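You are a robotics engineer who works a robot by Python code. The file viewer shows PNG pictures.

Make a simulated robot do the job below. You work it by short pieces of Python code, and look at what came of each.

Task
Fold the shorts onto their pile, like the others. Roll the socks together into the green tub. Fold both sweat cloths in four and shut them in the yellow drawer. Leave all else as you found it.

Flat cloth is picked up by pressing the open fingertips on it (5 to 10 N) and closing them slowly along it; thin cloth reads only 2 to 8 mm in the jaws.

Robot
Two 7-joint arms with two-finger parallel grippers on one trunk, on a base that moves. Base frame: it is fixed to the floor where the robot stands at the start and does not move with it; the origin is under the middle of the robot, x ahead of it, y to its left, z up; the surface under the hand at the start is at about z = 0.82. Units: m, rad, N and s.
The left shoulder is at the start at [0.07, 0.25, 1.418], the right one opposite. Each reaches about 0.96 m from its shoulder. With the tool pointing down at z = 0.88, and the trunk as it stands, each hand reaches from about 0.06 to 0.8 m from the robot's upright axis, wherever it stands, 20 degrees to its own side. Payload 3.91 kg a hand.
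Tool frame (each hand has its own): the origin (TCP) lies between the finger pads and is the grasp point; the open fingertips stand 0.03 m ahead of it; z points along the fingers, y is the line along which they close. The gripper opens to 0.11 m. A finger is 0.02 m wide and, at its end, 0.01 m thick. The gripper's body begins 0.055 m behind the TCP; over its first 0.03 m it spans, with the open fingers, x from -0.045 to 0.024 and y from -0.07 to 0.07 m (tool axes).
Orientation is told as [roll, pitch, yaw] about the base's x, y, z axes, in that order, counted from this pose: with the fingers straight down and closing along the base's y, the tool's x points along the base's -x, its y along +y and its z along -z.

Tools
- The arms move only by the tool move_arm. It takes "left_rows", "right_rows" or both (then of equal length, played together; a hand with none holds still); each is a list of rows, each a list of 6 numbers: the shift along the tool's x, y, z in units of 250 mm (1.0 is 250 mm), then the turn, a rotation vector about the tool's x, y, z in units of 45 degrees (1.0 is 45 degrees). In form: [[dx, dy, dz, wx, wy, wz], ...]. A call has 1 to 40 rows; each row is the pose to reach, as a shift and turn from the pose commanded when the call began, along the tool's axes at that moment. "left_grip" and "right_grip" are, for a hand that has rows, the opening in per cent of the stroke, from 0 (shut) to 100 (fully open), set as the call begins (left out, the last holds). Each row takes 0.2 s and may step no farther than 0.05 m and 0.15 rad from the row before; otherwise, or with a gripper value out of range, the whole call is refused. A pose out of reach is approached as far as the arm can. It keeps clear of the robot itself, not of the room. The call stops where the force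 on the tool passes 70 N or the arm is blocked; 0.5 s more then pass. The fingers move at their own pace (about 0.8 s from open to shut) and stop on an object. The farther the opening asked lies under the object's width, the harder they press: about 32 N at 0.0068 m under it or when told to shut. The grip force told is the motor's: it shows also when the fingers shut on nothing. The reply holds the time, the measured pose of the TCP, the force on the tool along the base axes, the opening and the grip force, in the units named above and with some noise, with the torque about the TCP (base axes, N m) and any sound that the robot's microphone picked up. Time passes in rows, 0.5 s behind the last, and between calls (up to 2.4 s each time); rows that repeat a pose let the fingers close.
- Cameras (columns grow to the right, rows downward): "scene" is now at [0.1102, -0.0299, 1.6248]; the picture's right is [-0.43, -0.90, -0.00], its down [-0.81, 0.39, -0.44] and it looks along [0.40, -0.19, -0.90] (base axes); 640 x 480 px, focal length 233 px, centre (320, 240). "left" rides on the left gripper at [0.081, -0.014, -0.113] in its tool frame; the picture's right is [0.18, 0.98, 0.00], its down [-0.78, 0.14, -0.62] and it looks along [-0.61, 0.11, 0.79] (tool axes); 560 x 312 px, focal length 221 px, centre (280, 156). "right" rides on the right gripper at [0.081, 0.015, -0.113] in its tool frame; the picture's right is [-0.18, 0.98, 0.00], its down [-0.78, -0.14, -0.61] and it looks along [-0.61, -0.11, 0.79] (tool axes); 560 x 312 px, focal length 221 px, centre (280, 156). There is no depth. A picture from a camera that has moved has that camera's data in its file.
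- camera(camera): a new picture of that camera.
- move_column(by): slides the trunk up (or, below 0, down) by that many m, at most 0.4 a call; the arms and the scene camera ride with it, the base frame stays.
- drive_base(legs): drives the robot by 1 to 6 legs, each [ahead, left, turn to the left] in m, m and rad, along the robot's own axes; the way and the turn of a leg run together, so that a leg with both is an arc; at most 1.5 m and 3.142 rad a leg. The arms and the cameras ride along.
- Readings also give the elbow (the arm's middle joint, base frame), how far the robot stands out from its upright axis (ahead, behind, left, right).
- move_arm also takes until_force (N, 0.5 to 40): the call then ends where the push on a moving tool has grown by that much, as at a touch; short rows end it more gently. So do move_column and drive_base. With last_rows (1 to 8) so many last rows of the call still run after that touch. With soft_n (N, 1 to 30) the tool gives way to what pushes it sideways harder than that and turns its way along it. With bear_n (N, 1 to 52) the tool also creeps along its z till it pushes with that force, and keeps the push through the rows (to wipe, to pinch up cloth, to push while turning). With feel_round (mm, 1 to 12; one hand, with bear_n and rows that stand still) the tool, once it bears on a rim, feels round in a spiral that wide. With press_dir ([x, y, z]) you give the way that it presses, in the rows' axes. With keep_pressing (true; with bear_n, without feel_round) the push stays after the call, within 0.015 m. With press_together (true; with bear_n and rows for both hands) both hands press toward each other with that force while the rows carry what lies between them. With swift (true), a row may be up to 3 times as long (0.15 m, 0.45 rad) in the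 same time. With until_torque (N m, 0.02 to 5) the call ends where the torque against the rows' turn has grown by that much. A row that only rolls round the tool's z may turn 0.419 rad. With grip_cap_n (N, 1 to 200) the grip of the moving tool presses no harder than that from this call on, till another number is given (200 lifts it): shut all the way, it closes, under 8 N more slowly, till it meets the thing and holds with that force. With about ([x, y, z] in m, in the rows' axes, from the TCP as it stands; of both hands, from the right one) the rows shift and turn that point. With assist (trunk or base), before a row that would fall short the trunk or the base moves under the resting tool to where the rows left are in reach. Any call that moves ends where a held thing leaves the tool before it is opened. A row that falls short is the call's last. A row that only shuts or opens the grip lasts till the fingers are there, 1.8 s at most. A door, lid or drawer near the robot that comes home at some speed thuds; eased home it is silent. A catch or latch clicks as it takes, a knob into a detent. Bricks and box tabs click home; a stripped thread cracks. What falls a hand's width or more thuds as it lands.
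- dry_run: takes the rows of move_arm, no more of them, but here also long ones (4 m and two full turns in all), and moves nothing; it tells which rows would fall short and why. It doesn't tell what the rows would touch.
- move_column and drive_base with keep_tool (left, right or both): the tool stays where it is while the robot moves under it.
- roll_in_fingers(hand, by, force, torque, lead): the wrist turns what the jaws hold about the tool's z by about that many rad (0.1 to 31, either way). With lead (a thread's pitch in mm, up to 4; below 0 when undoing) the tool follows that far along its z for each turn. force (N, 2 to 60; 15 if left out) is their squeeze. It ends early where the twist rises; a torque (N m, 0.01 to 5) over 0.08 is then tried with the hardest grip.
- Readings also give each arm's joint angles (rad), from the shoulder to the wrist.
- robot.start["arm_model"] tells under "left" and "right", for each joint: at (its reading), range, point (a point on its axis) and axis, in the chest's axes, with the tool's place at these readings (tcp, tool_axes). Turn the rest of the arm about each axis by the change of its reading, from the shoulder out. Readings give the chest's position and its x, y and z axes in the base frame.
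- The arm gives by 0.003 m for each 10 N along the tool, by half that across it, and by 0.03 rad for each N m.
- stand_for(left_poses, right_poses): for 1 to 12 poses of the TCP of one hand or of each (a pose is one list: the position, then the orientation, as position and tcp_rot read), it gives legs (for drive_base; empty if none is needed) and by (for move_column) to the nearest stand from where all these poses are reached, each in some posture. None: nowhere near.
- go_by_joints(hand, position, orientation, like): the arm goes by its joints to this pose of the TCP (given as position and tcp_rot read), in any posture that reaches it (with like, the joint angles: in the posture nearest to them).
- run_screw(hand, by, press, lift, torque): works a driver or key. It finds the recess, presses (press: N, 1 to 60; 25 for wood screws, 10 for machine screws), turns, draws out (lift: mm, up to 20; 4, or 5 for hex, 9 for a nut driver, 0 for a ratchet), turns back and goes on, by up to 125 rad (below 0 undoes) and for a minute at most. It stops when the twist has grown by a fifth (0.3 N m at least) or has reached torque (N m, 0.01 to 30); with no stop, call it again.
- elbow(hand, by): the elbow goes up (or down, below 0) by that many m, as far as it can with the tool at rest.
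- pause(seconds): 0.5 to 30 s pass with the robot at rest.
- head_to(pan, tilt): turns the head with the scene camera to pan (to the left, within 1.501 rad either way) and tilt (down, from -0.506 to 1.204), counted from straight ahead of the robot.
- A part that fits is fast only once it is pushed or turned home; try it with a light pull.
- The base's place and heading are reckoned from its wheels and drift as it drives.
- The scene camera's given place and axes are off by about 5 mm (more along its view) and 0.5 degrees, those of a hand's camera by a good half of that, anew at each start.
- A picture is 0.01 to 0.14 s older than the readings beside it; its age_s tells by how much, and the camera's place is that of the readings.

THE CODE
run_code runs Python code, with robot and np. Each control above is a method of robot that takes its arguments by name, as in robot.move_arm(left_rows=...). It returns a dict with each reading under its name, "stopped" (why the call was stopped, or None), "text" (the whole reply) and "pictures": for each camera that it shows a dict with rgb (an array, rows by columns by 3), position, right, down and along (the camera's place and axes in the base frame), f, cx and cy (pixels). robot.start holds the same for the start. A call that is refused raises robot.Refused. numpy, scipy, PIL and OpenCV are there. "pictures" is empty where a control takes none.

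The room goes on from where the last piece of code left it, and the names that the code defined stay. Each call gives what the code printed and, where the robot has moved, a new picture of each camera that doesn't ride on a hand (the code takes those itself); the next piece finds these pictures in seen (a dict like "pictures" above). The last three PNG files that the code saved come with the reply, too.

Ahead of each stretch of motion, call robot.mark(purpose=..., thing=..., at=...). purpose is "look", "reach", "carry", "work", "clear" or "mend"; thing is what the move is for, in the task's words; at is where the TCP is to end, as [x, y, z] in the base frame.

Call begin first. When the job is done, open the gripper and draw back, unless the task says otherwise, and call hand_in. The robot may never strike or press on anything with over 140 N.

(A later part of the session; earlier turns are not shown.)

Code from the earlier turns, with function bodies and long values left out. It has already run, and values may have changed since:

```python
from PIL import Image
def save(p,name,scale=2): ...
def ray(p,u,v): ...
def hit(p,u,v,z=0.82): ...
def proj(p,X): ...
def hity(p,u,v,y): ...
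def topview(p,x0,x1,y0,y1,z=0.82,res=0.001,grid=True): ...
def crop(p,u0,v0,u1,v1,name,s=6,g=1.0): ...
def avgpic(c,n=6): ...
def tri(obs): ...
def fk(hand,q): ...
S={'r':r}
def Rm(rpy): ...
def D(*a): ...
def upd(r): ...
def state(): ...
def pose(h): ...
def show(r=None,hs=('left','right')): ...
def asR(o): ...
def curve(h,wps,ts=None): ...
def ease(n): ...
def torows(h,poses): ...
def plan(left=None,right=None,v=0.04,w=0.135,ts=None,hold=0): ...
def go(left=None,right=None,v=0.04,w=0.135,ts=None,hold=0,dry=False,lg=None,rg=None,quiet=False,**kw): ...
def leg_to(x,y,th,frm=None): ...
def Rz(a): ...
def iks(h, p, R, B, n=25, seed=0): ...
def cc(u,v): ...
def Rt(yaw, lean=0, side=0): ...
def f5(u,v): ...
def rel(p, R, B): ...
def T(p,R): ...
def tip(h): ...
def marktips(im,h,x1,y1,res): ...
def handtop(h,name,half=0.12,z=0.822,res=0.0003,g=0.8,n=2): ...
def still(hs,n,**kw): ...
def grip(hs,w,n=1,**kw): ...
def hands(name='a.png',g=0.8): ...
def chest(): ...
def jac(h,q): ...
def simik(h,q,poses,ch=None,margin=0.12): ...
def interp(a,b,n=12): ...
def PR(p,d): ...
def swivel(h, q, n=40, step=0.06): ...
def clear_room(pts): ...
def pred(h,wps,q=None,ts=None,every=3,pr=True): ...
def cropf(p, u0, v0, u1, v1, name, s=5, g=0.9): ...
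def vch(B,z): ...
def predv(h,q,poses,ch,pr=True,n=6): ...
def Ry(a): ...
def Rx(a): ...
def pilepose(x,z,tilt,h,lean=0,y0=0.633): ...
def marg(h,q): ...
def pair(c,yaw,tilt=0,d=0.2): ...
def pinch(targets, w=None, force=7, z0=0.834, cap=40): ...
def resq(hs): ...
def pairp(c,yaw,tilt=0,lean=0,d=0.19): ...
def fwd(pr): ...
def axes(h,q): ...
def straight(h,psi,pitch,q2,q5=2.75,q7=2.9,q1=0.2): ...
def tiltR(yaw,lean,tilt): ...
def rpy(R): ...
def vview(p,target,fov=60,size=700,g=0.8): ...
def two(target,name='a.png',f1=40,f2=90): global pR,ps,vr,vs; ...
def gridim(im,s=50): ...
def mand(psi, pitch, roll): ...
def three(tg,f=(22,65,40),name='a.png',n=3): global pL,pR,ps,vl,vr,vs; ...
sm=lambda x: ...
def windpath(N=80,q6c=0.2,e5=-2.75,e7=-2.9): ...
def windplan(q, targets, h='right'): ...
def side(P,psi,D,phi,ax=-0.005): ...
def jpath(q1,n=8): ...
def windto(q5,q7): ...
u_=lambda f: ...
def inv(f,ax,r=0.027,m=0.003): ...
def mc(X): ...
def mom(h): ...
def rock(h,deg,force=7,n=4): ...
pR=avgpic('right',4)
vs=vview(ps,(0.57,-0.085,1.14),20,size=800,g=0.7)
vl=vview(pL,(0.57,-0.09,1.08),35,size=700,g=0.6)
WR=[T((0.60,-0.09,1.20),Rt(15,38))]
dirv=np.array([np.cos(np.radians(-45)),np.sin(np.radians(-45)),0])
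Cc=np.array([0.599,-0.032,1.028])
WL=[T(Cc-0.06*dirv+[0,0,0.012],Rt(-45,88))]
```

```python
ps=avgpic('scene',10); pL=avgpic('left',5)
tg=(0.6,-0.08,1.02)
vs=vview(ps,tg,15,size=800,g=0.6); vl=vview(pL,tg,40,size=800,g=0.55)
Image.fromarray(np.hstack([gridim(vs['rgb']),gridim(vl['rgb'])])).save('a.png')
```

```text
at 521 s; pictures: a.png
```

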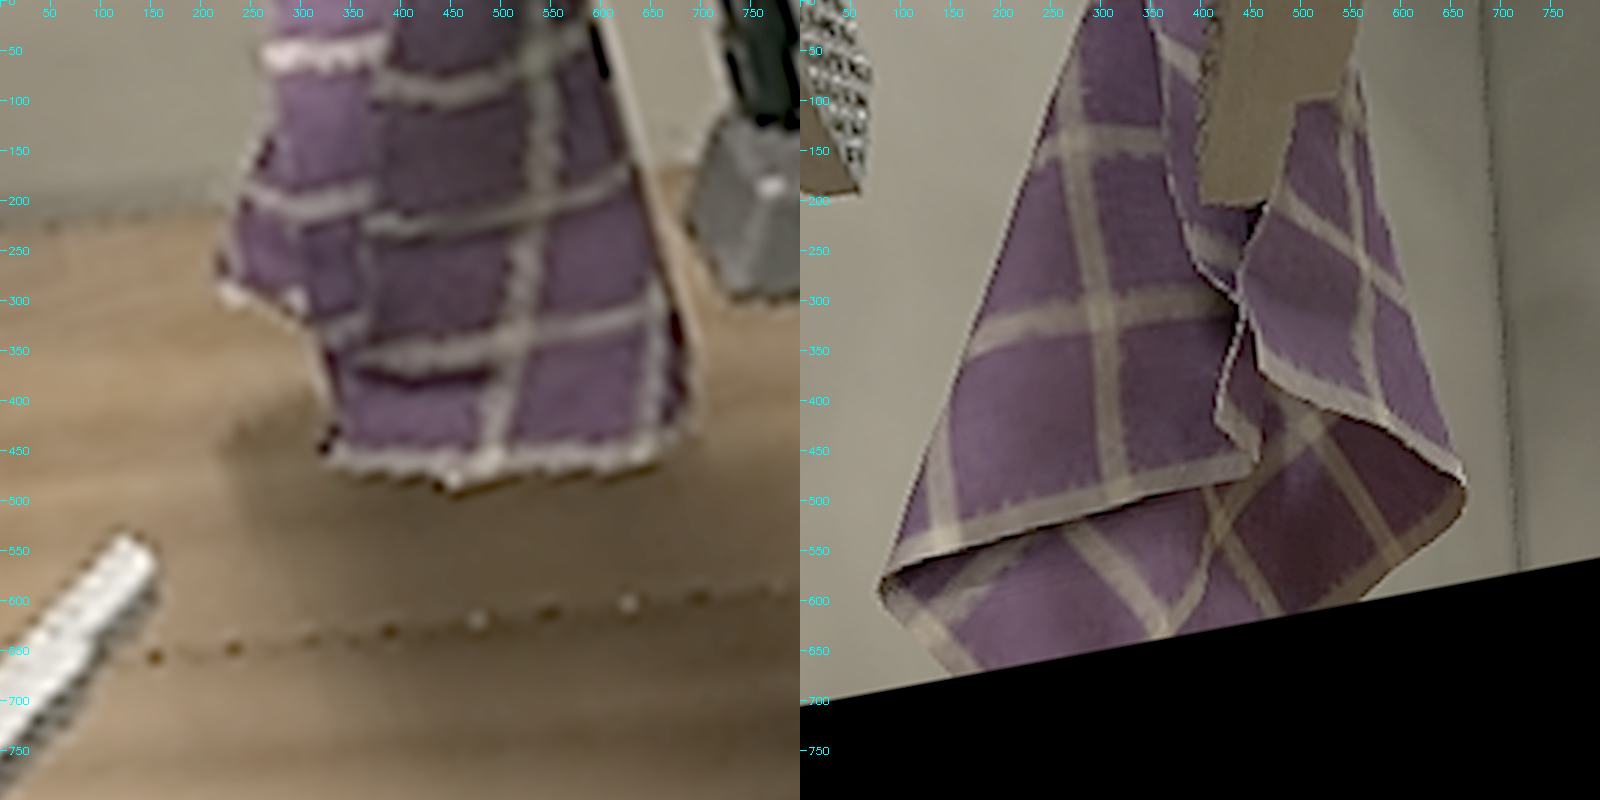

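```python
import inspect
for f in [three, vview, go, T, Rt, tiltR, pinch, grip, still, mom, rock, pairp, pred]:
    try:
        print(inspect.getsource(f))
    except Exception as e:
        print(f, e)
show(S['r'],['left','right'])
three(np.array([0.59,-0.08,1.08]),f=(45,70,90),name='a')
```

```text
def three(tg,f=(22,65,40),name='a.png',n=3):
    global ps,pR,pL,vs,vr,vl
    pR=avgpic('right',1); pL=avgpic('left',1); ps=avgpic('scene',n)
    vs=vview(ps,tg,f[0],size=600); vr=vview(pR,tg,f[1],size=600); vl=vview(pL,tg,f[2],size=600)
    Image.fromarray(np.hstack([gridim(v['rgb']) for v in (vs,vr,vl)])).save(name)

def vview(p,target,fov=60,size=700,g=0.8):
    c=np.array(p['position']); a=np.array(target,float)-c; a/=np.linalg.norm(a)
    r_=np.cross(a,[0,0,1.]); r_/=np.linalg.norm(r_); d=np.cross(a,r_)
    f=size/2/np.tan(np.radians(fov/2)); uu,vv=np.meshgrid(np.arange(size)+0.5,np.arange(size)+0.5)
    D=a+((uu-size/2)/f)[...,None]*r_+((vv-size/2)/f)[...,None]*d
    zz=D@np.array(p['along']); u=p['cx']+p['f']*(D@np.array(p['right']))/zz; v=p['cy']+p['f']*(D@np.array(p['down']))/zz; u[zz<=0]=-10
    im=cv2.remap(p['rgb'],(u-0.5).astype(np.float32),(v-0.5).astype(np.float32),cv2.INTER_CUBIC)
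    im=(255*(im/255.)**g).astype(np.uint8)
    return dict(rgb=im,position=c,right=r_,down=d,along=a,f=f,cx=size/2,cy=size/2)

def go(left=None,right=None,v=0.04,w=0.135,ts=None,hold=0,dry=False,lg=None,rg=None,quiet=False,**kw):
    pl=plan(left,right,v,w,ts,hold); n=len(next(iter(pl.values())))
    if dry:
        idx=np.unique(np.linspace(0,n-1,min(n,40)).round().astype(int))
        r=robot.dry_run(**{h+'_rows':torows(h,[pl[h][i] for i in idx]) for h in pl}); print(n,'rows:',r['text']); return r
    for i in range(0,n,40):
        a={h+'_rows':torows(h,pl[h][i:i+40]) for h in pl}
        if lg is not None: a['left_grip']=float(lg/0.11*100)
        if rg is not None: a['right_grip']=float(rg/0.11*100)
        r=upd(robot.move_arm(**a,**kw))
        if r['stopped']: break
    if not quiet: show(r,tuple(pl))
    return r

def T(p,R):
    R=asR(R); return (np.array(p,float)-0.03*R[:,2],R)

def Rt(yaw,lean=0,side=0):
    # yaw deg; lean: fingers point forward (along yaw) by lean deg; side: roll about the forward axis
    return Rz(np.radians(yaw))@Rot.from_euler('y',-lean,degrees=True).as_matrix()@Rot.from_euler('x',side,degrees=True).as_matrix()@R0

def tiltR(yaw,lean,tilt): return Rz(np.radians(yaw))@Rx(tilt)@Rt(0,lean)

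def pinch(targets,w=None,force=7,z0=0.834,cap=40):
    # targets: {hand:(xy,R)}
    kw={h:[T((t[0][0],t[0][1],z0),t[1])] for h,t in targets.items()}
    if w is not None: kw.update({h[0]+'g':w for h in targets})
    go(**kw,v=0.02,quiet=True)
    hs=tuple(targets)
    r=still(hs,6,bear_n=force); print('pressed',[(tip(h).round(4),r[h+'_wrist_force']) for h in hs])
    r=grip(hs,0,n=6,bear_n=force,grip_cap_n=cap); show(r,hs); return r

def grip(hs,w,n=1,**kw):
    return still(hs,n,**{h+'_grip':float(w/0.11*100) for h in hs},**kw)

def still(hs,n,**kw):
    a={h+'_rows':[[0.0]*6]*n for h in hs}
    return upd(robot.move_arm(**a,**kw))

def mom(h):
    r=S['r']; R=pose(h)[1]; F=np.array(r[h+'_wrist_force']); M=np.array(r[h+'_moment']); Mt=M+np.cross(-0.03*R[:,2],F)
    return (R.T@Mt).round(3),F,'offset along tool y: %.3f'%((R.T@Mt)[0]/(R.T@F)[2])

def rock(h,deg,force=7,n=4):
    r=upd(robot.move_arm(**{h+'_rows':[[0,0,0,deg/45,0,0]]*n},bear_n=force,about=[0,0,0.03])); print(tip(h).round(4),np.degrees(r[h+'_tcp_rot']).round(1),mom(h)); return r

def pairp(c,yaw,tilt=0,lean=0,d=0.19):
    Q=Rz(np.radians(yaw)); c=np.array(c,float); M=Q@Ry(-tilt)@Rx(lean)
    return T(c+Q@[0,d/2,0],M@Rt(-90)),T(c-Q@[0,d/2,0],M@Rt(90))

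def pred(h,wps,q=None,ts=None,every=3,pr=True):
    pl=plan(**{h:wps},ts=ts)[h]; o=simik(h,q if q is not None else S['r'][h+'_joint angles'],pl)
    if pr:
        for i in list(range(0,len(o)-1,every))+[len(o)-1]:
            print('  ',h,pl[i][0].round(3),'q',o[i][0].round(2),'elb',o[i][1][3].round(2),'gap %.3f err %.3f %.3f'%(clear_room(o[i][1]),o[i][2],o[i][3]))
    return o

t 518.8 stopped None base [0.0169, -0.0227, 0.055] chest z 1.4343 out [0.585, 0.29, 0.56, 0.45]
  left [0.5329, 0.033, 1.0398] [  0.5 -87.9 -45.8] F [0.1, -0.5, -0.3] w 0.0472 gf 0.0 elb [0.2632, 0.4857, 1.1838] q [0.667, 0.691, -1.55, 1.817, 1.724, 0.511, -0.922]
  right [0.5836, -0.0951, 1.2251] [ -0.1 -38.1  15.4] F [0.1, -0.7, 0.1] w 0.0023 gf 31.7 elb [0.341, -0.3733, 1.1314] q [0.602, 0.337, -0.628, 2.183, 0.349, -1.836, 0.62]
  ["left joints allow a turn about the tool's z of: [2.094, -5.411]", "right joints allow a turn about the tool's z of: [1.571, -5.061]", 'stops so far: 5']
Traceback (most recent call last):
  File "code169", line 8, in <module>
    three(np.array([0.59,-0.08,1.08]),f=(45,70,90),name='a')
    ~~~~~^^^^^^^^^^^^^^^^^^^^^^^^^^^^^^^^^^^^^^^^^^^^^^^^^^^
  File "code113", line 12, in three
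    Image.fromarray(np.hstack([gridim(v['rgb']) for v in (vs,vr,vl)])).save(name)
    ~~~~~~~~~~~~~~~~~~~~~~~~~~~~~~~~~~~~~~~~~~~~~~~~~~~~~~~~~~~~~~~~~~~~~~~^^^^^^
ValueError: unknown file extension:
at 521 s; pictures: none, as the robot has not moved
```

```python
three(np.array([0.59,-0.08,1.08]),f=(45,80,110),name='a.png')
Image.fromarray(np.vstack([np.hstack([pL['rgb'],pR['rgb']])])).resize((1680,468),Image.BICUBIC).save('b.png')
Image.fromarray(ps['rgb']).resize((1280,960),Image.BICUBIC).save('c.png')
print(pL['position'],pR['position'],ps['position'])
```

```text
[0.4388 0.1025 0.963 ] [ 0.4489 -0.1154  1.2637] [ 0.1471 -0.0041  1.649 ]
at 521 s; pictures: a.png, b.png, c.png
```

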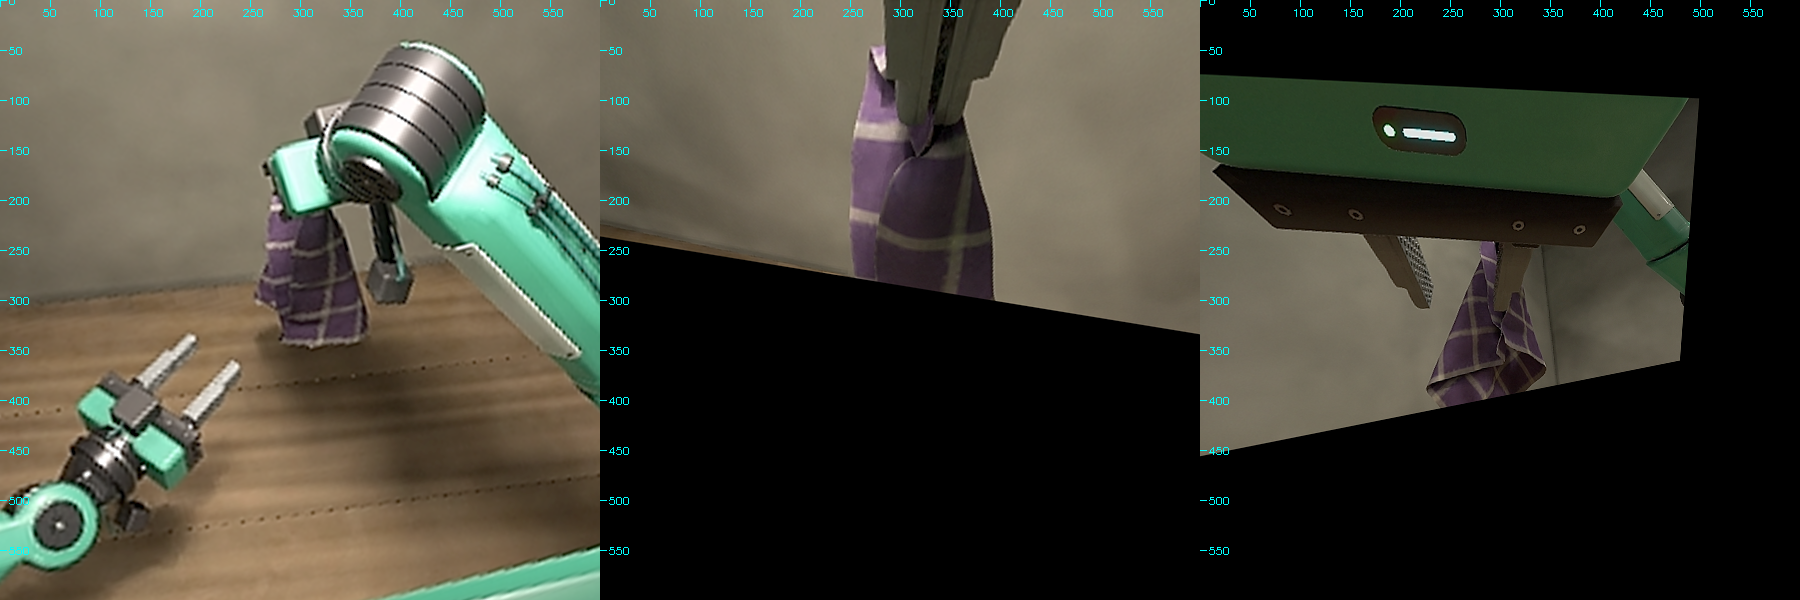

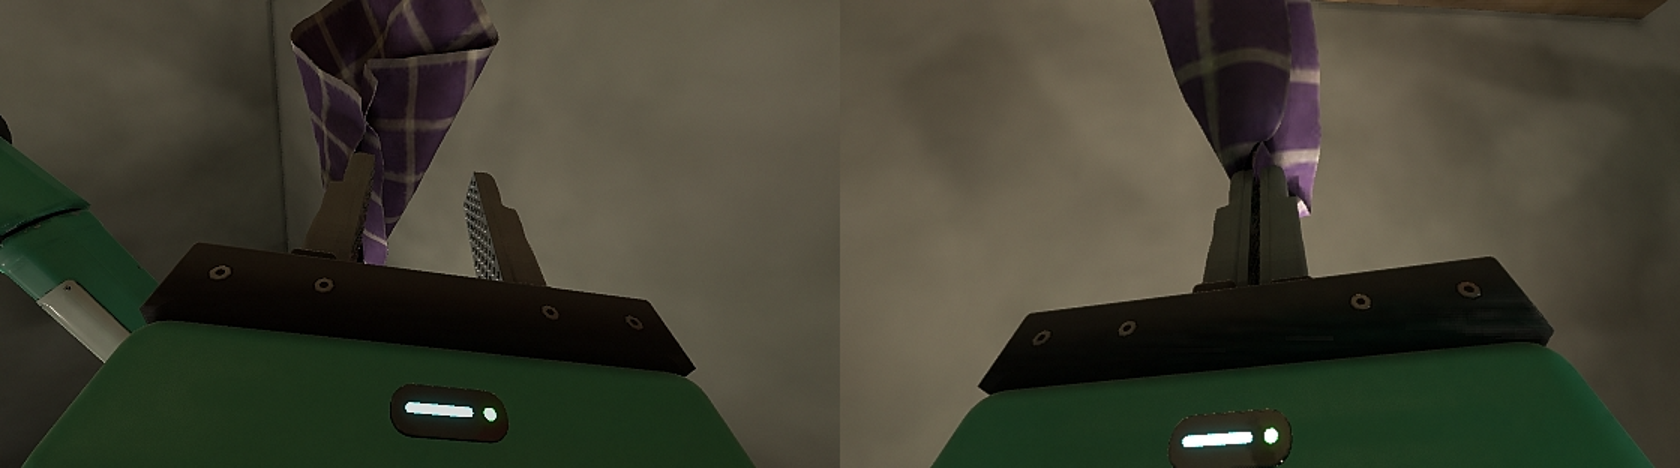

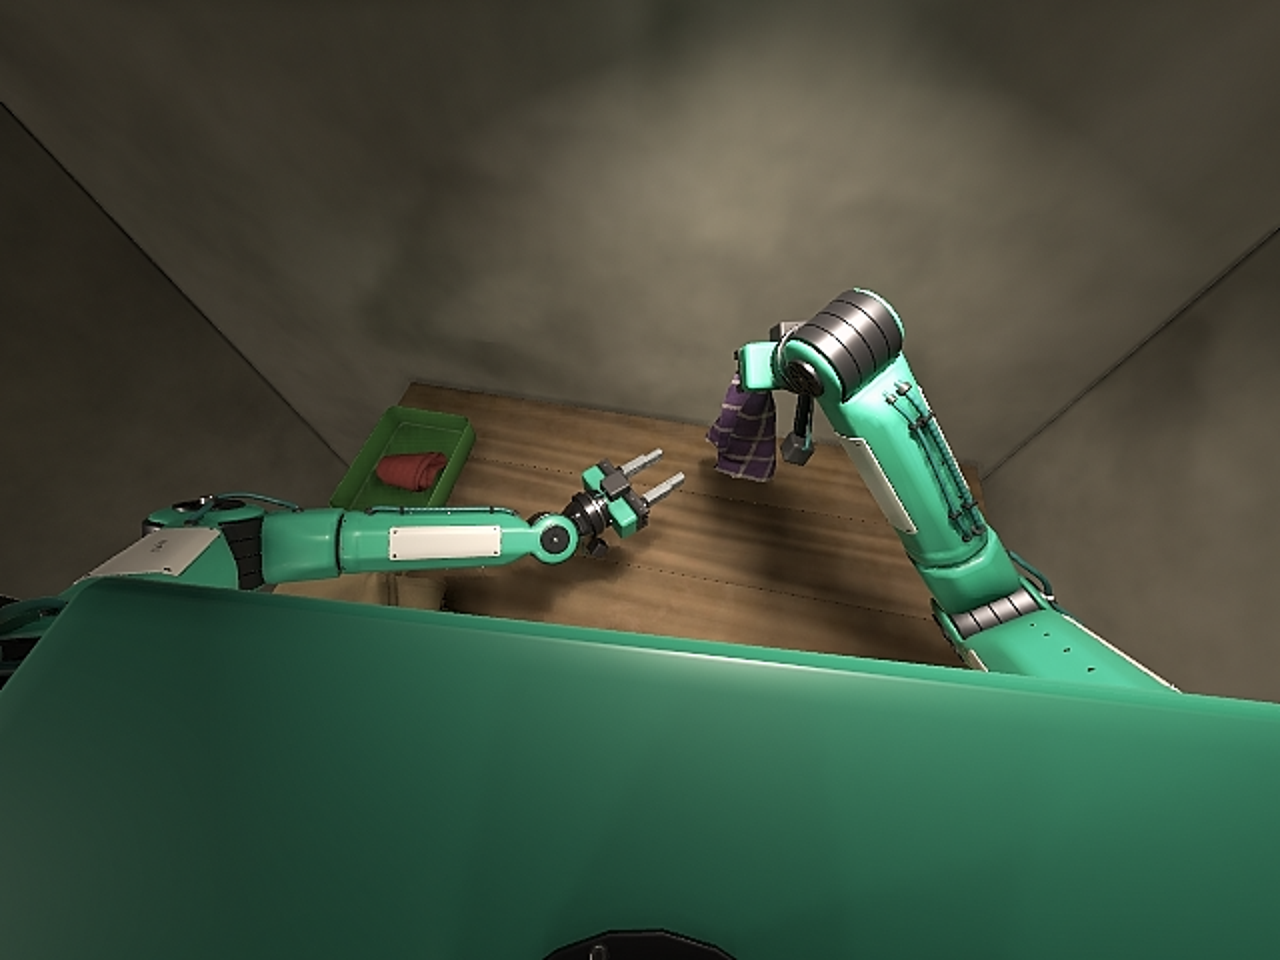

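```python
ps=avgpic('scene',6); pL=avgpic('left',4)
tg=np.array([0.59,-0.075,1.04])
vs=vview(ps,tg,16,size=800); vl=vview(pL,tg,42,size=800,g=0.6)
Image.fromarray(np.hstack([gridim(vs['rgb']),gridim(vl['rgb'])])).save('a.png')
```

```text
at 521 s; pictures: a.png
```

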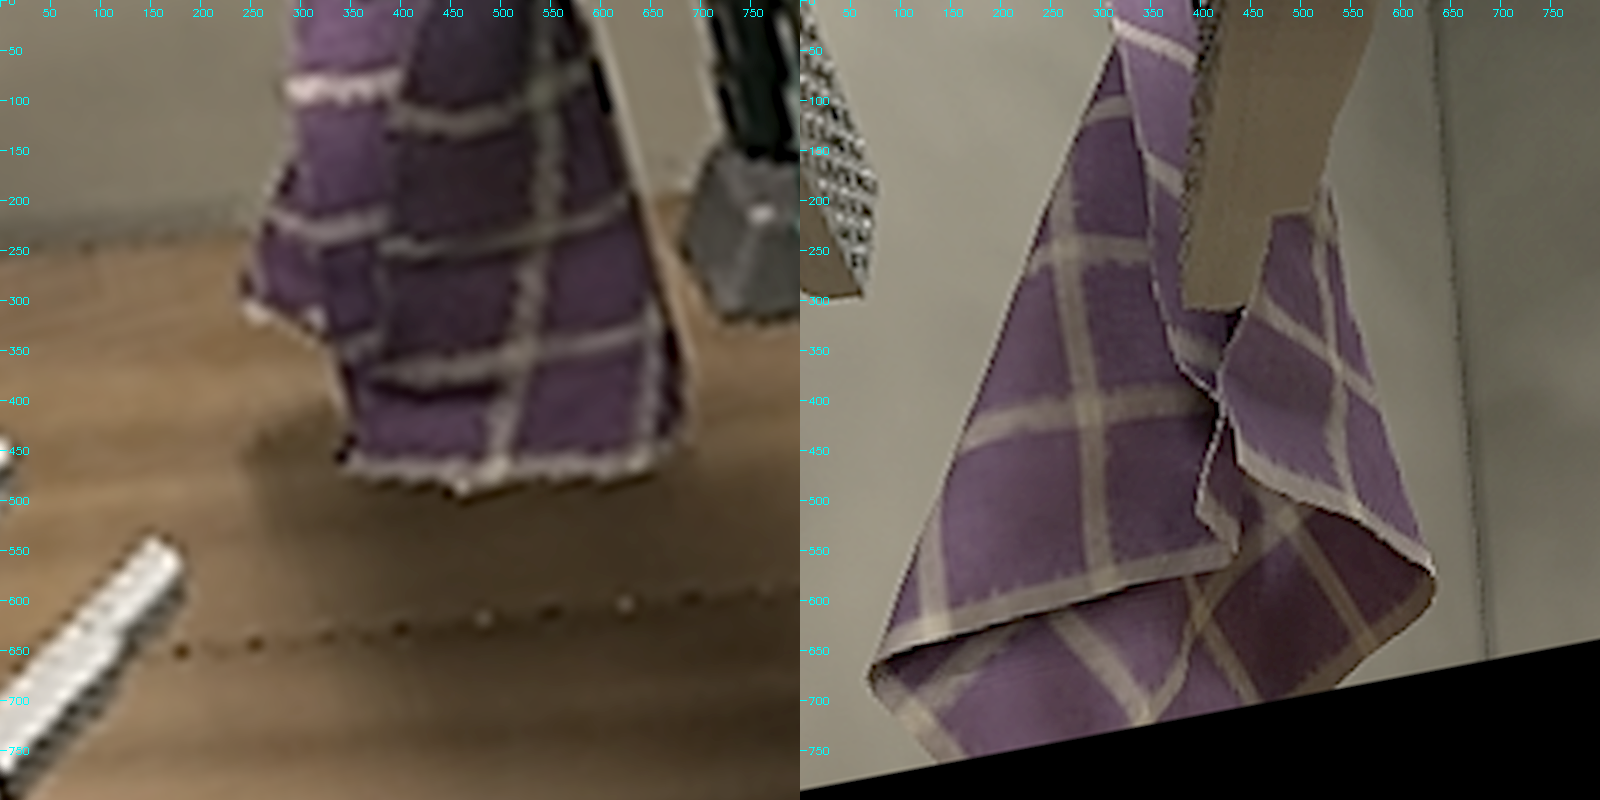

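```python
for n,a,b in [('Cb',(343,462),(441,464)),('hem s1',(492,478),(552,511)),('hem s2',(645,465),(622,560)),('edge s1',(372,378),(452,295)),('x s1s1',(522,360),(536,358)),('x s2 s1',(655,335),(572,398)),('Ca?',(320,322),(435,562)),('far hem',(245,312),(72,675))]:
    print(n,tri([(vs,*a),(vl,*b)]))
print(tip('left'),tip('right'))
# left fingertips in the scene view to calibrate
p,R=pose('left')
for s in (1,-1):
    q=p+0.03*R[:,2]+s*(0.0236+0.005)*R[:,1]
    print(q,proj(vs,q),proj(vl,q))
```

```text
Cb (array([ 0.5774, -0.0631,  1.023 ]), [array([20.7, 18.9]), array([-32. , -14.1])])
hem s1 (array([ 0.5715, -0.1007,  1.0172]), [array([13.2, 14.9]), array([-21.3,  -8.9])])
hem s2 (array([ 0.575 , -0.1427,  1.0107]), [array([ 8.3, 10.7]), array([-13.3,  -5.5])])
edge s1 (array([ 0.5762, -0.0697,  1.0635]), [array([16.2, 13.2]), array([-21.2,  -9.3])])
x s1s1 (array([ 0.5787, -0.1088,  1.0595]), [array([13.7, 13.5]), array([-17.9,  -7.4])])
x s2 s1 (array([ 0.5858, -0.1433,  1.0576]), [array([4.6, 5. ]), array([-5.9, -2.3])])
Ca? (array([ 0.6108, -0.0752,  1.0164]), [array([69. , 68.8]), array([-100.1,  -51.1])])
far hem (array([ 0.6713, -0.0434,  0.9799]), [array([7.5, 4.2]), array([-10. ,  -3.9])])
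[0.554  0.0117 1.0387] [ 0.6015 -0.0902  1.2015]
[0.5743 0.0318 1.0387] [  2.8234 503.3891] [ 22.5014 219.0135]
[ 0.5337 -0.0084  1.0387] [174.7598 614.033 ] [398.0703 232.3234]
at 521 s; pictures: none, as the robot has not moved
```

```python
for dv,dl in [((7,45),(-14,-20)),((7,45),(-7,-10))]:
  print(dv,dl)
  for n,a,b in [('Cb',(343,462),(441,464)),('hem s1',(492,478),(552,511)),('hem s2',(645,465),(622,560)),('edge s1',(372,378),(452,295)),('x s1s1',(522,360),(536,358)),('x s2 s1',(655,335),(572,398)),('far hem',(245,312),(72,675))]:
    print(n,tri([(vs,*np.add(a,dv)),(vl,*np.add(b,dl))]))
for z in (1.0,1.01,1.02,1.03,1.04): print(z,hit(vl,425,547,z),hit(vl,290,577,z),hit(vl,390,495,z+0.0))
```

```text
(7, 45) (-14, -20)
Cb (array([ 0.5696, -0.0587,  1.0222]), [array([1.8, 1.5]), array([-2.8, -1.2])])
hem s1 (array([ 0.5642, -0.0963,  1.0171]), [array([-5.3, -5.7]), array([8.5, 3.4])])
hem s2 (array([ 0.5679, -0.138 ,  1.0114]), [array([ -9.9, -12.3]), array([15.9,  6.1])])
edge s1 (array([ 0.5689, -0.0652,  1.0618]), [array([-4. , -3.1]), array([5.4, 2.3])])
x s1s1 (array([ 0.5717, -0.104 ,  1.0588]), [array([-6.6, -6.2]), array([8.7, 3.4])])
x s2 s1 (array([ 0.5786, -0.1381,  1.0577]), [array([-16. , -16.4]), array([20.2,  7.5])])
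far hem (array([ 0.658 , -0.0381,  0.9813]), [array([-12. ,  -6.3]), array([16.5,  6.1])])
(7, 45) (-7, -10)
Cb (array([ 0.5696, -0.0595,  1.0207]), [array([4.7, 4.2]), array([-7.5, -3.2])])
hem s1 (array([ 0.5642, -0.0971,  1.0154]), [array([-2.3, -2.6]), array([3.8, 1.5])])
hem s2 (array([ 0.5679, -0.139 ,  1.0094]), [array([-6.9, -8.7]), array([11.2,  4.4])])
edge s1 (array([ 0.569 , -0.0661,  1.0602]), [array([-0.4, -0.4]), array([0.6, 0.3])])
x s1s1 (array([ 0.5718, -0.1051,  1.057 ]), [array([-2.9, -2.8]), array([3.9, 1.5])])
x s2 s1 (array([ 0.5788, -0.1393,  1.0556]), [array([-12.1, -12.6]), array([15.5,  5.8])])
far hem (array([ 0.6585, -0.0391,  0.9796]), [array([-8.3, -4.5]), array([11.5,  4.3])])
1.0 [ 0.5678 -0.0565  1.    ] [ 0.6163 -0.0663  1.    ] [ 0.5434 -0.0179  1.    ]
1.01 [ 0.6026 -0.0995  1.01  ] [ 0.6643 -0.112   1.01  ] [ 0.5716 -0.0504  1.01  ]
1.02 [ 0.6375 -0.1425  1.02  ] [ 0.7123 -0.1576  1.02  ] [ 0.5999 -0.0829  1.02  ]
1.03 [ 0.6724 -0.1855  1.03  ] [ 0.7603 -0.2033  1.03  ] [ 0.6282 -0.1154  1.03  ]
1.04 [ 0.7072 -0.2285  1.04  ] [ 0.8082 -0.2489  1.04  ] [ 0.6564 -0.148   1.04  ]
at 521 s; pictures: none, as the robot has not moved
```

```python
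wp=[T((0.5695,-0.038,1.032),Rt(-90,90))]
o=pred('left',wp,every=3)
```

```text
left [0.536 0.03  1.039] q [ 0.7   0.69 -1.56  1.79  1.62  0.46 -0.79] elb [0.27 0.49 1.19] gap 0.752 err 0.000 0.000
   left [0.552 0.012 1.036] q [ 1.04  0.6  -1.92  1.59  1.01  0.57  0.01] elb [0.36 0.46 1.25] gap 0.769 err 0.000 0.000
   left [ 0.567 -0.006  1.032] q [ 1.22  0.42 -2.18  1.34  0.73  0.88  0.42] elb [0.42 0.4  1.3 ] gap 0.764 err 0.000 0.000
   left [ 0.57  -0.008  1.032] q [ 1.24  0.39 -2.2   1.3   0.71  0.92  0.46] elb [0.42 0.39 1.3 ] gap 0.762 err 0.000 0.000
at 521 s; pictures: none, as the robot has not moved
```

```python
robot.mark(purpose='reach',thing='purple sweat cloth, second corner',at=[0.5695,-0.052,1.032])
go(left=wp,lg=0.022,grip_cap_n=200)
ps=avgpic('scene',6); pL=avgpic('left',4)
tg=np.array([0.575,-0.07,1.035])
vs=vview(ps,tg,16,size=800); vl=vview(pL,tg,50,size=800,g=0.6)
Image.fromarray(np.hstack([gridim(vs['rgb']),gridim(vl['rgb'])])).save('a.png')
p,R=pose('left'); w=S['r']['left_opening'] if 'left_opening' in S['r'] else None
print(tip('left'),w,[k for k in S['r'] if k.startswith('left')])
```

```text
t 523.0 stopped None base [0.0169, -0.0227, 0.055] chest z 1.4349 out [0.615, 0.29, 0.477, 0.451]
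  left [0.5693, -0.0096, 1.0329] [  21.7  -89.6 -111.7] F [-0.1, -0.1, 0.0] w 0.0222 gf 0.0 elb [0.4226, 0.3941, 1.3045] q [1.243, 0.396, -2.201, 1.323, 0.707, 0.911, 0.454]
  ["left joints allow a turn about the tool's z of: [4.363, -2.618]", 'stops so far: 5']
[ 0.5693 -0.0396  1.0327] None ['left_position', 'left_tcp_rot', 'left_wrist_force', 'left_moment', 'left_grip_width', 'left_finger_force', 'left_joint angles', 'left_elbow', "left joints allow a turn about the tool's z of"]
at 523 s; pictures: scene, a.png
```

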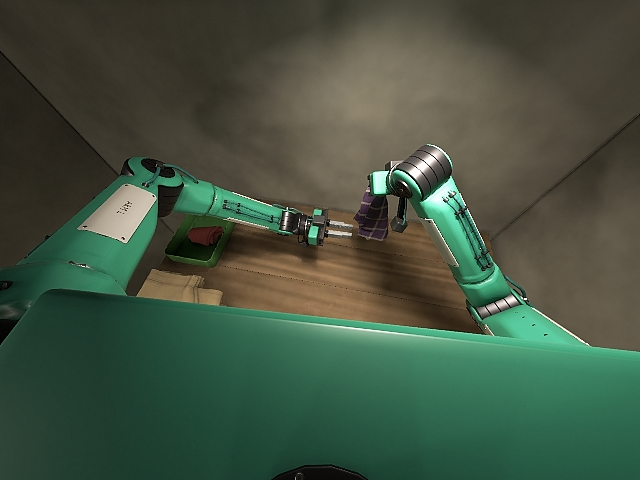

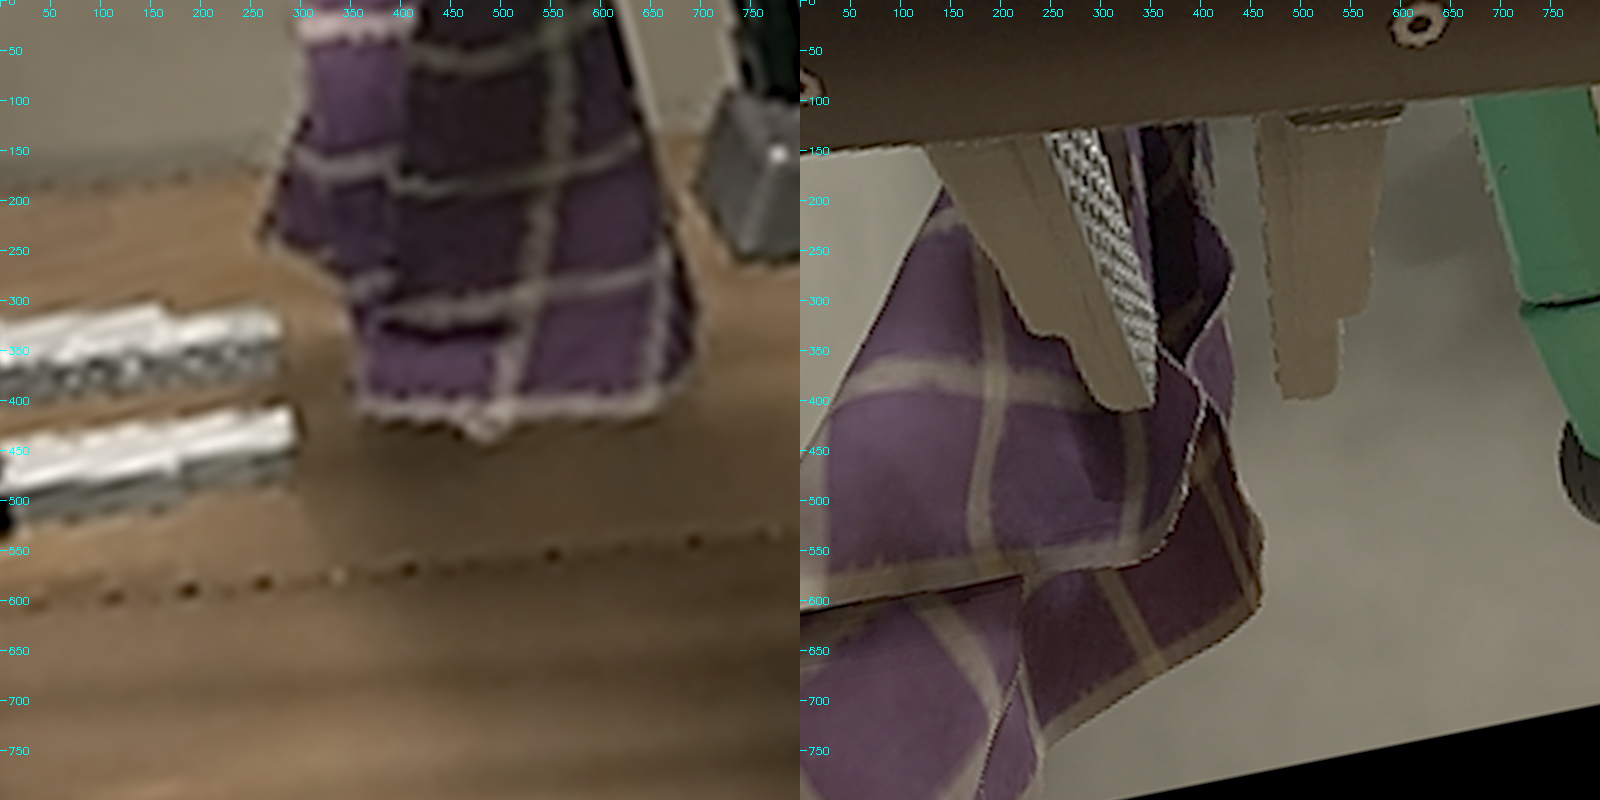

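```python
def vcam(c,target,fov,size=800):
    c=np.array(c,float); a=np.array(target,float)-c; a/=np.linalg.norm(a); r_=np.cross(a,[0,0,1.]); r_/=np.linalg.norm(r_); d=np.cross(a,r_)
    return dict(position=c,right=r_,down=d,along=a,f=size/2/np.tan(np.radians(fov/2)),cx=size/2,cy=size/2)
vo=vcam([0.4388,0.1025,0.963],[0.59,-0.075,1.04],42)
for n,a,b in [('A x h1',(290,408),(197,380)),('A hem',(305,585),(182,562)),('Ca',(435,562),(345,558)),('kink',(420,398),(402,398)),('kink2',(372,355),(360,350)),('Cb',(441,464),(415,428)),('nearedge',(420,385),(385,362)),('nearedge2',(452,295),(430,272)),('hem s2',(632,570),(462,545)),('e',(398,512),(385,490))]:
    print(n,tri([(vo,*a),(vl,*b)]))
vz=vview(pL,np.array([0.57,-0.06,1.03]),24,size=900,g=0.55)
im=gridim(vz['rgb']); Image.fromarray(im).save('a.png')
p,R=pose('left')
for s in (1,-1):
    q=p+0.03*R[:,2]+s*(0.0111)*R[:,1]+0.01*R[:,0]
    print(q,proj(vl,q),proj(vz,q))
```

```text
A x h1 (array([ 0.6234, -0.0713,  1.0439]), [array([0.3, 0.8]), array([-0.1, -1. ])])
A hem (array([ 0.6252, -0.0797,  1.0013]), [array([-0.9, -3.6]), array([0.4, 4.1])])
Ca (array([ 0.5897, -0.0871,  1.0036]), [array([-0.4, -1.5]), array([0.2, 1.6])])
kink (array([ 0.5738, -0.0631,  1.0331]), [array([1.3, 3.8]), array([-0.5, -4. ])])
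kink2 (array([ 0.5823, -0.0572,  1.0429]), [array([2.3, 6. ]), array([-0.7, -6.5])])
Cb (array([ 0.5705, -0.0636,  1.0218]), [array([ -5.5, -13.9]), array([ 2.7, 14.7])])
nearedge (array([ 0.5775, -0.066 ,  1.0405]), [array([-3.5, -8.2]), array([1.5, 8.7])])
nearedge2 (array([ 0.5665, -0.0625,  1.0593]), [array([ -7.4, -14.2]), array([ 3. , 15.3])])
hem s2 (array([ 0.5634, -0.1283,  1.0104]), [array([-11. , -27.3]), array([ 6.6, 25.8])])
e (array([ 0.5765, -0.0582,  1.0091]), [array([-0.8, -2.8]), array([0.4, 3. ])])
[ 0.5804 -0.0395  1.0227] [351.3304 391.7655] [285.9248 427.8147]
[ 0.5582 -0.0395  1.0227] [470.4681 385.6684] [580.0657 415.7342]
at 523 s; pictures: a.png
```

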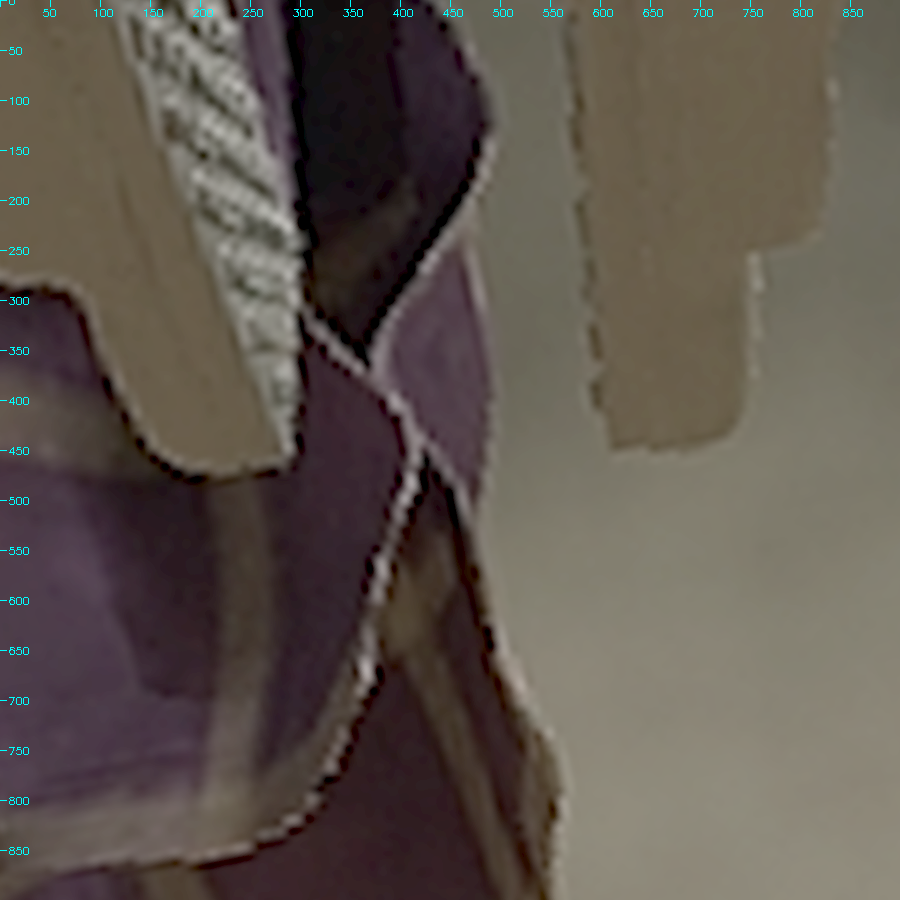

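```python
do=np.array([-11,-18]); dz=np.array([-20,-36])
for n,a,b in [('Ca',(398,512),(368,672)),('Ca hem bend',(435,562),(290,835)),('far kink',(420,398),(416,435)),('Cb',(441,464),(482,590)),('near kink',(420,385),(372,365))]:
    print(n,tri([(vo,*(a+do)),(vz,*(b+dz))]))
print(vl['position'])
```

```text
Ca (array([ 0.5779, -0.0567,  1.0123]), [array([0. , 0.1]), array([-0. , -0.3])])
Ca hem bend (array([ 0.5886, -0.0819,  1.0064]), [array([0.2, 0.9]), array([-0.2, -2.2])])
far kink (array([ 0.5749, -0.0609,  1.0367]), [array([1.7, 4.6]), array([ -1.3, -12.1])])
Cb (array([ 0.5691, -0.0603,  1.0212]), [array([0.9, 2.8]), array([-0.8, -7.3])])
near kink (array([ 0.5793, -0.0649,  1.0439]), [array([-1.6, -3.9]), array([ 1.5, 10.2])])
[0.5539 0.1024 0.9529]
at 523 s; pictures: none, as the robot has not moved
```

```python
Rg=Rt(-70,108); z=Rg[:,2]; Ca=np.array([0.5805,-0.0557,1.012])
wp=[T(Ca-0.014*z,Rg),T(Ca+0.022*z,Rg)]
o=pred('left',wp,every=3)
robot.mark(purpose='reach',thing='purple sweat cloth, second corner',at=list(wp[-1][0]))
go(left=wp,lg=0.016,v=0.012,w=0.1)
ps=avgpic('scene',6); pL=avgpic('left',4)
tg=np.array([0.58,-0.065,1.02])
vs=vview(ps,tg,14,size=800); vl=vview(pL,tg,40,size=800,g=0.55)
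Image.fromarray(np.hstack([gridim(vs['rgb']),gridim(vl['rgb'])])).save('a.png'); print(tip('left'))
```

```text
left [ 0.568 -0.01   1.021] q [ 1.18  0.39 -2.17  1.29  0.73  0.93  0.4 ] elb [0.42 0.39 1.28] gap 0.760 err 0.000 0.000
   left [ 0.566 -0.015  0.998] q [ 0.92  0.39 -1.95  1.21  0.89  1.03  0.14] elb [0.37 0.39 1.2 ] gap 0.738 err 0.000 0.000
   left [ 0.578 -0.049  1.01 ] q [ 0.91  0.32 -1.91  1.18  0.93  1.    0.11] elb [0.37 0.36 1.19] gap 0.701 err 0.000 0.000
t 527.7 stopped None base [0.0169, -0.0227, 0.055] chest z 1.4351 out [0.596, 0.29, 0.446, 0.451]
  left [0.5794, -0.0503, 1.0115] [-180.   -71.7  110.2] F [-0.7, -1.8, 0.9] w 0.0162 gf 0.1 elb [0.3684, 0.3627, 1.1917] q [0.906, 0.332, -1.897, 1.19, 0.925, 1.005, 0.11]
  ["left joints allow a turn about the tool's z of: [4.014, -2.967]", 'stops so far: 5']
[ 0.5892 -0.077   1.0209]
at 528 s; pictures: scene, a.png
```

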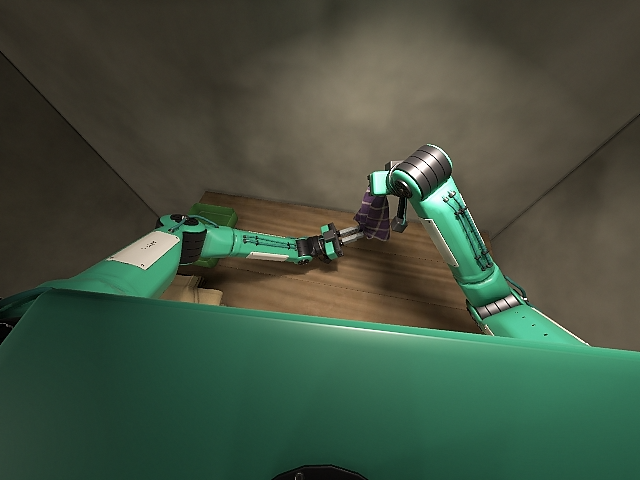

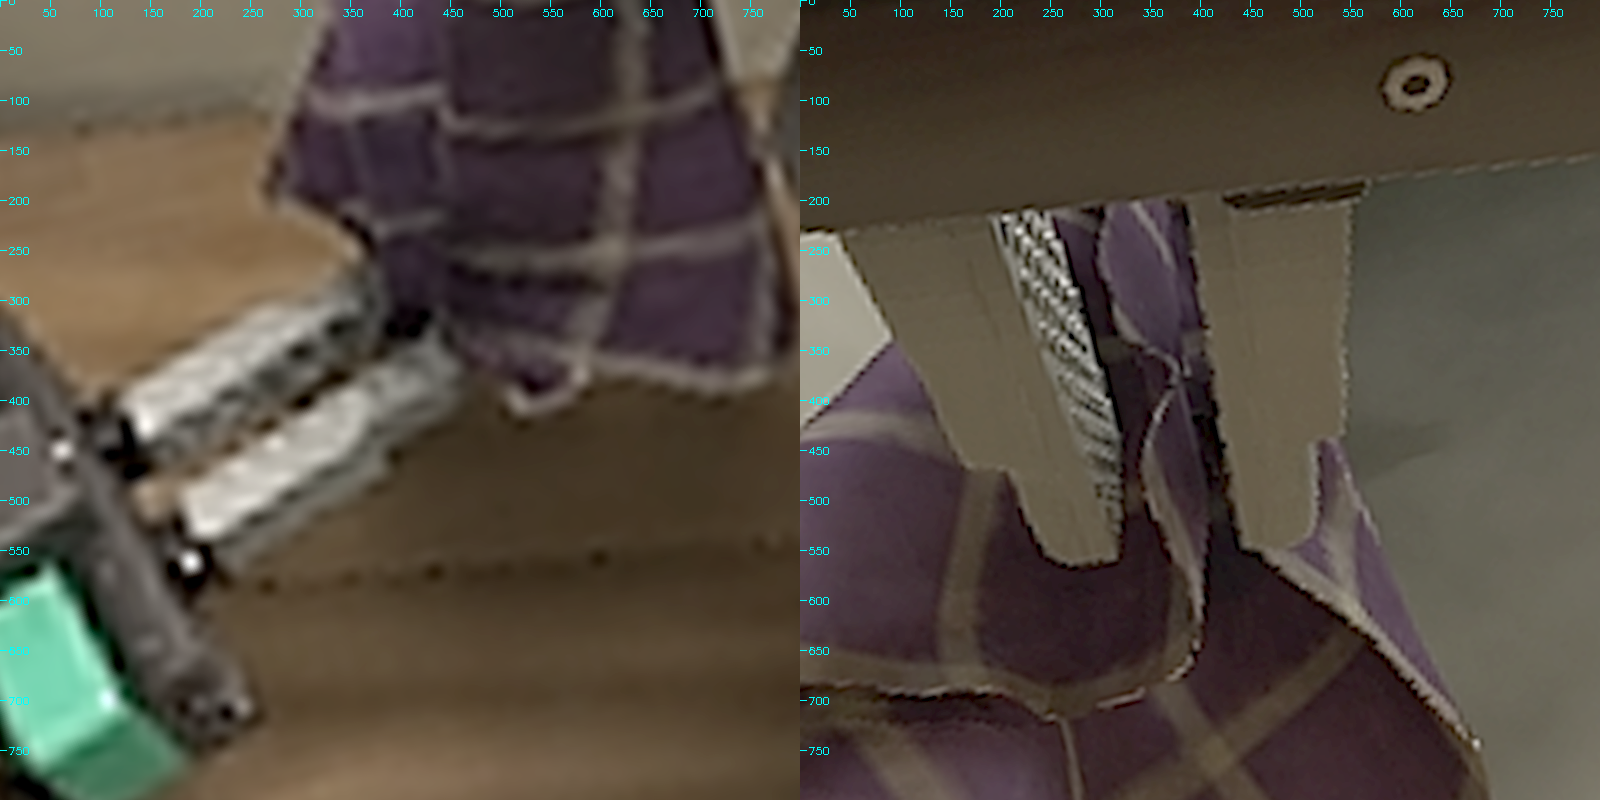

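```python
r=grip(('left',),0,n=2,grip_cap_n=200); show(r,['left'])
ps=avgpic('scene',6); pL=avgpic('left',4)
vs=vview(ps,tg,14,size=800); vl=vview(pL,tg,40,size=800,g=0.55)
Image.fromarray(np.hstack([gridim(vs['rgb']),gridim(vl['rgb'])])).save('a.png'); print(tip('left'))
```

```text
t 528.7 stopped None base [0.0169, -0.0227, 0.055] chest z 1.4351 out [0.596, 0.29, 0.446, 0.451]
  left [0.5795, -0.0506, 1.0113] [-179.8  -71.7  109.9] F [-0.2, 0.0, -0.2] w 0.0015 gf 32.0 elb [0.3684, 0.3627, 1.1917] q [0.906, 0.33, -1.897, 1.19, 0.927, 1.005, 0.112]
  ["left joints allow a turn about the tool's z of: [4.014, -2.967]", 'stops so far: 5']
[ 0.5893 -0.0774  1.0207]
at 529 s; pictures: scene, a.png
```

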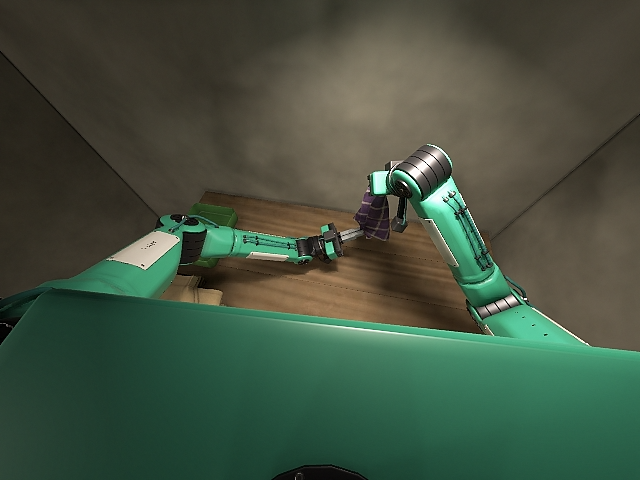

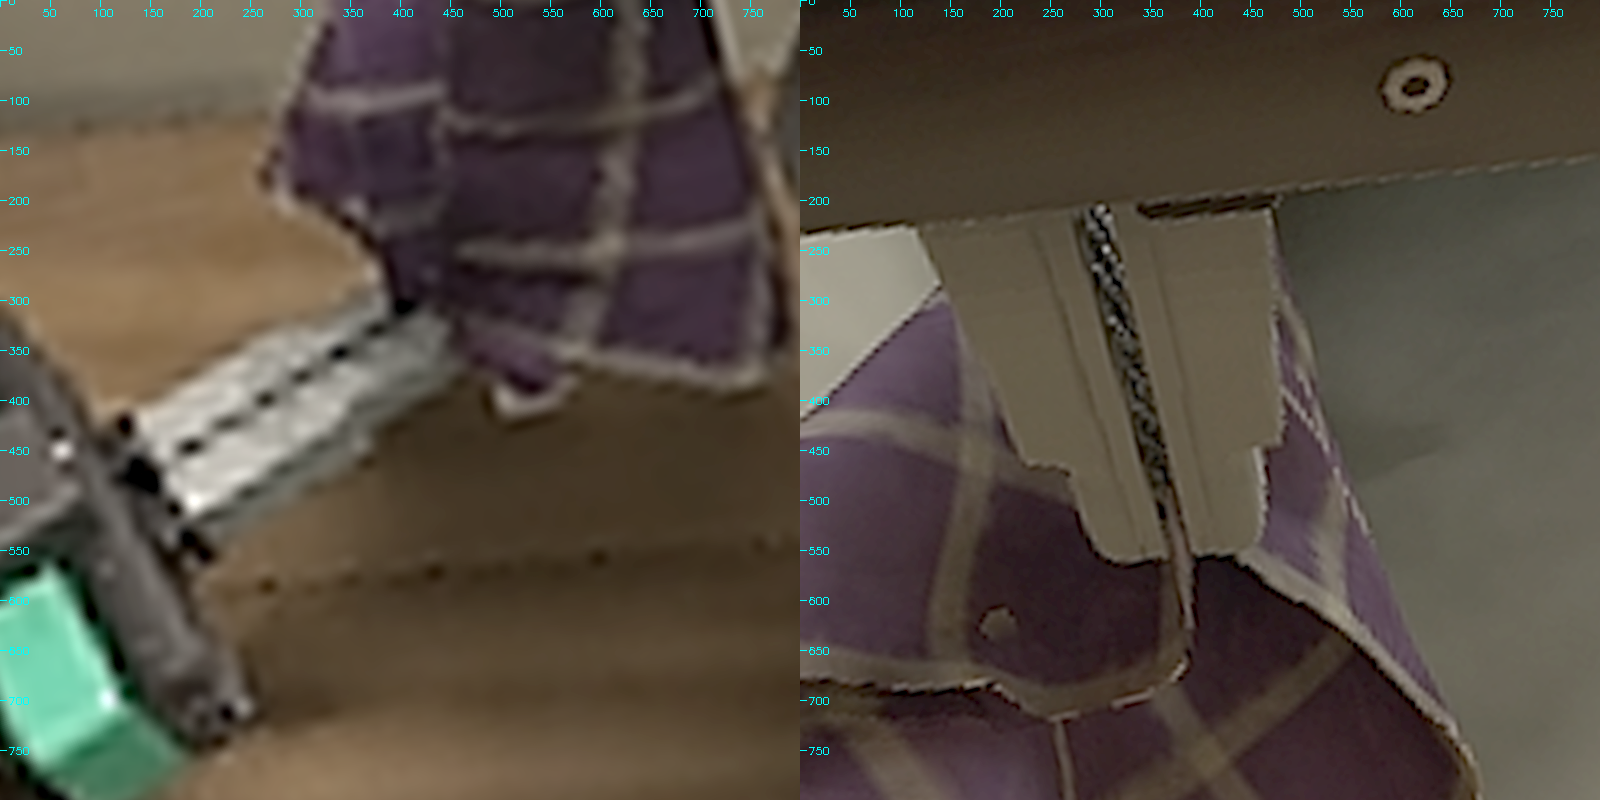

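```python
L=[];Rr=[]
c0=(tip('left')+tip('right'))/2; c1=np.array([0.55,-0.06,1.13])
for k in range(1,7):
    s=k/6; ph=np.radians(4+86*s); c=c0+(c1-c0)*s; d=0.172 if k>1 else 0.175
    e=np.array([-0.06*(1-s),np.sin(ph),-np.cos(ph)]); e/=np.linalg.norm(e)
    L.append(T(c+d/2*e,Rt(-70-20*s,108-88*s))); Rr.append(T(c-d/2*e,Rt(15+75*s,38-18*s)))
o=pred('left',L,every=3); o=pred('right',Rr,every=3)
```

```text
left [ 0.579 -0.044  1.015] q [ 0.94  0.36 -1.92  1.24  0.93  0.94  0.12] elb [0.38 0.38 1.2 ] gap 0.709 err 0.000 0.000
   left [ 0.572 -0.009  1.043] q [ 1.19  0.51 -2.05  1.53  0.92  0.56  0.2 ] elb [0.4  0.44 1.29] gap 0.754 err 0.000 0.000
   left [0.565 0.018 1.077] q [ 1.55  0.5  -2.31  1.72  0.87  0.3   0.44] elb [0.43 0.44 1.41] gap 0.765 err 0.000 0.000
   left [0.559 0.034 1.116] q [ 1.91  0.3  -2.57  1.82  0.53  0.21  1.02] elb [0.44 0.36 1.55] gap 0.739 err 0.004 0.008
   left [0.551 0.036 1.153] q [ 2.13  0.09 -2.57  1.84 -0.26  0.3   1.96] elb [0.43 0.28 1.63] gap 0.666 err 0.041 0.075
   left [0.55  0.036 1.158] q [ 2.12  0.12 -2.57  1.84 -0.54  0.36  2.22] elb [0.43 0.29 1.63] gap 0.675 err 0.011 0.020
   right [ 0.583 -0.102  1.224] q [ 0.59  0.37 -0.6   2.18  0.42 -1.81  0.56] elb [ 0.34 -0.38  1.13] gap 0.172 err 0.000 0.000
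   right [ 0.572 -0.133  1.215] q [ 0.58  0.5  -0.51  2.17  0.77 -1.73  0.24] elb [ 0.33 -0.43  1.15] gap 0.121 err 0.000 0.000
   right [ 0.563 -0.153  1.197] q [ 0.59  0.59 -0.5   2.09  1.03 -1.71 -0.11] elb [ 0.32 -0.47  1.16] gap 0.089 err 0.000 0.000
   right [ 0.554 -0.159  1.17 ] q [ 0.62  0.62 -0.58  2.01  1.15 -1.74 -0.46] elb [ 0.33 -0.48  1.18] gap 0.079 err 0.000 0.000
   right [ 0.55  -0.156  1.158] q [ 0.64  0.62 -0.62  1.98  1.18 -1.76 -0.6 ] elb [ 0.33 -0.47  1.18] gap 0.081 err 0.000 0.000
at 529 s; pictures: none, as the robot has not moved
```

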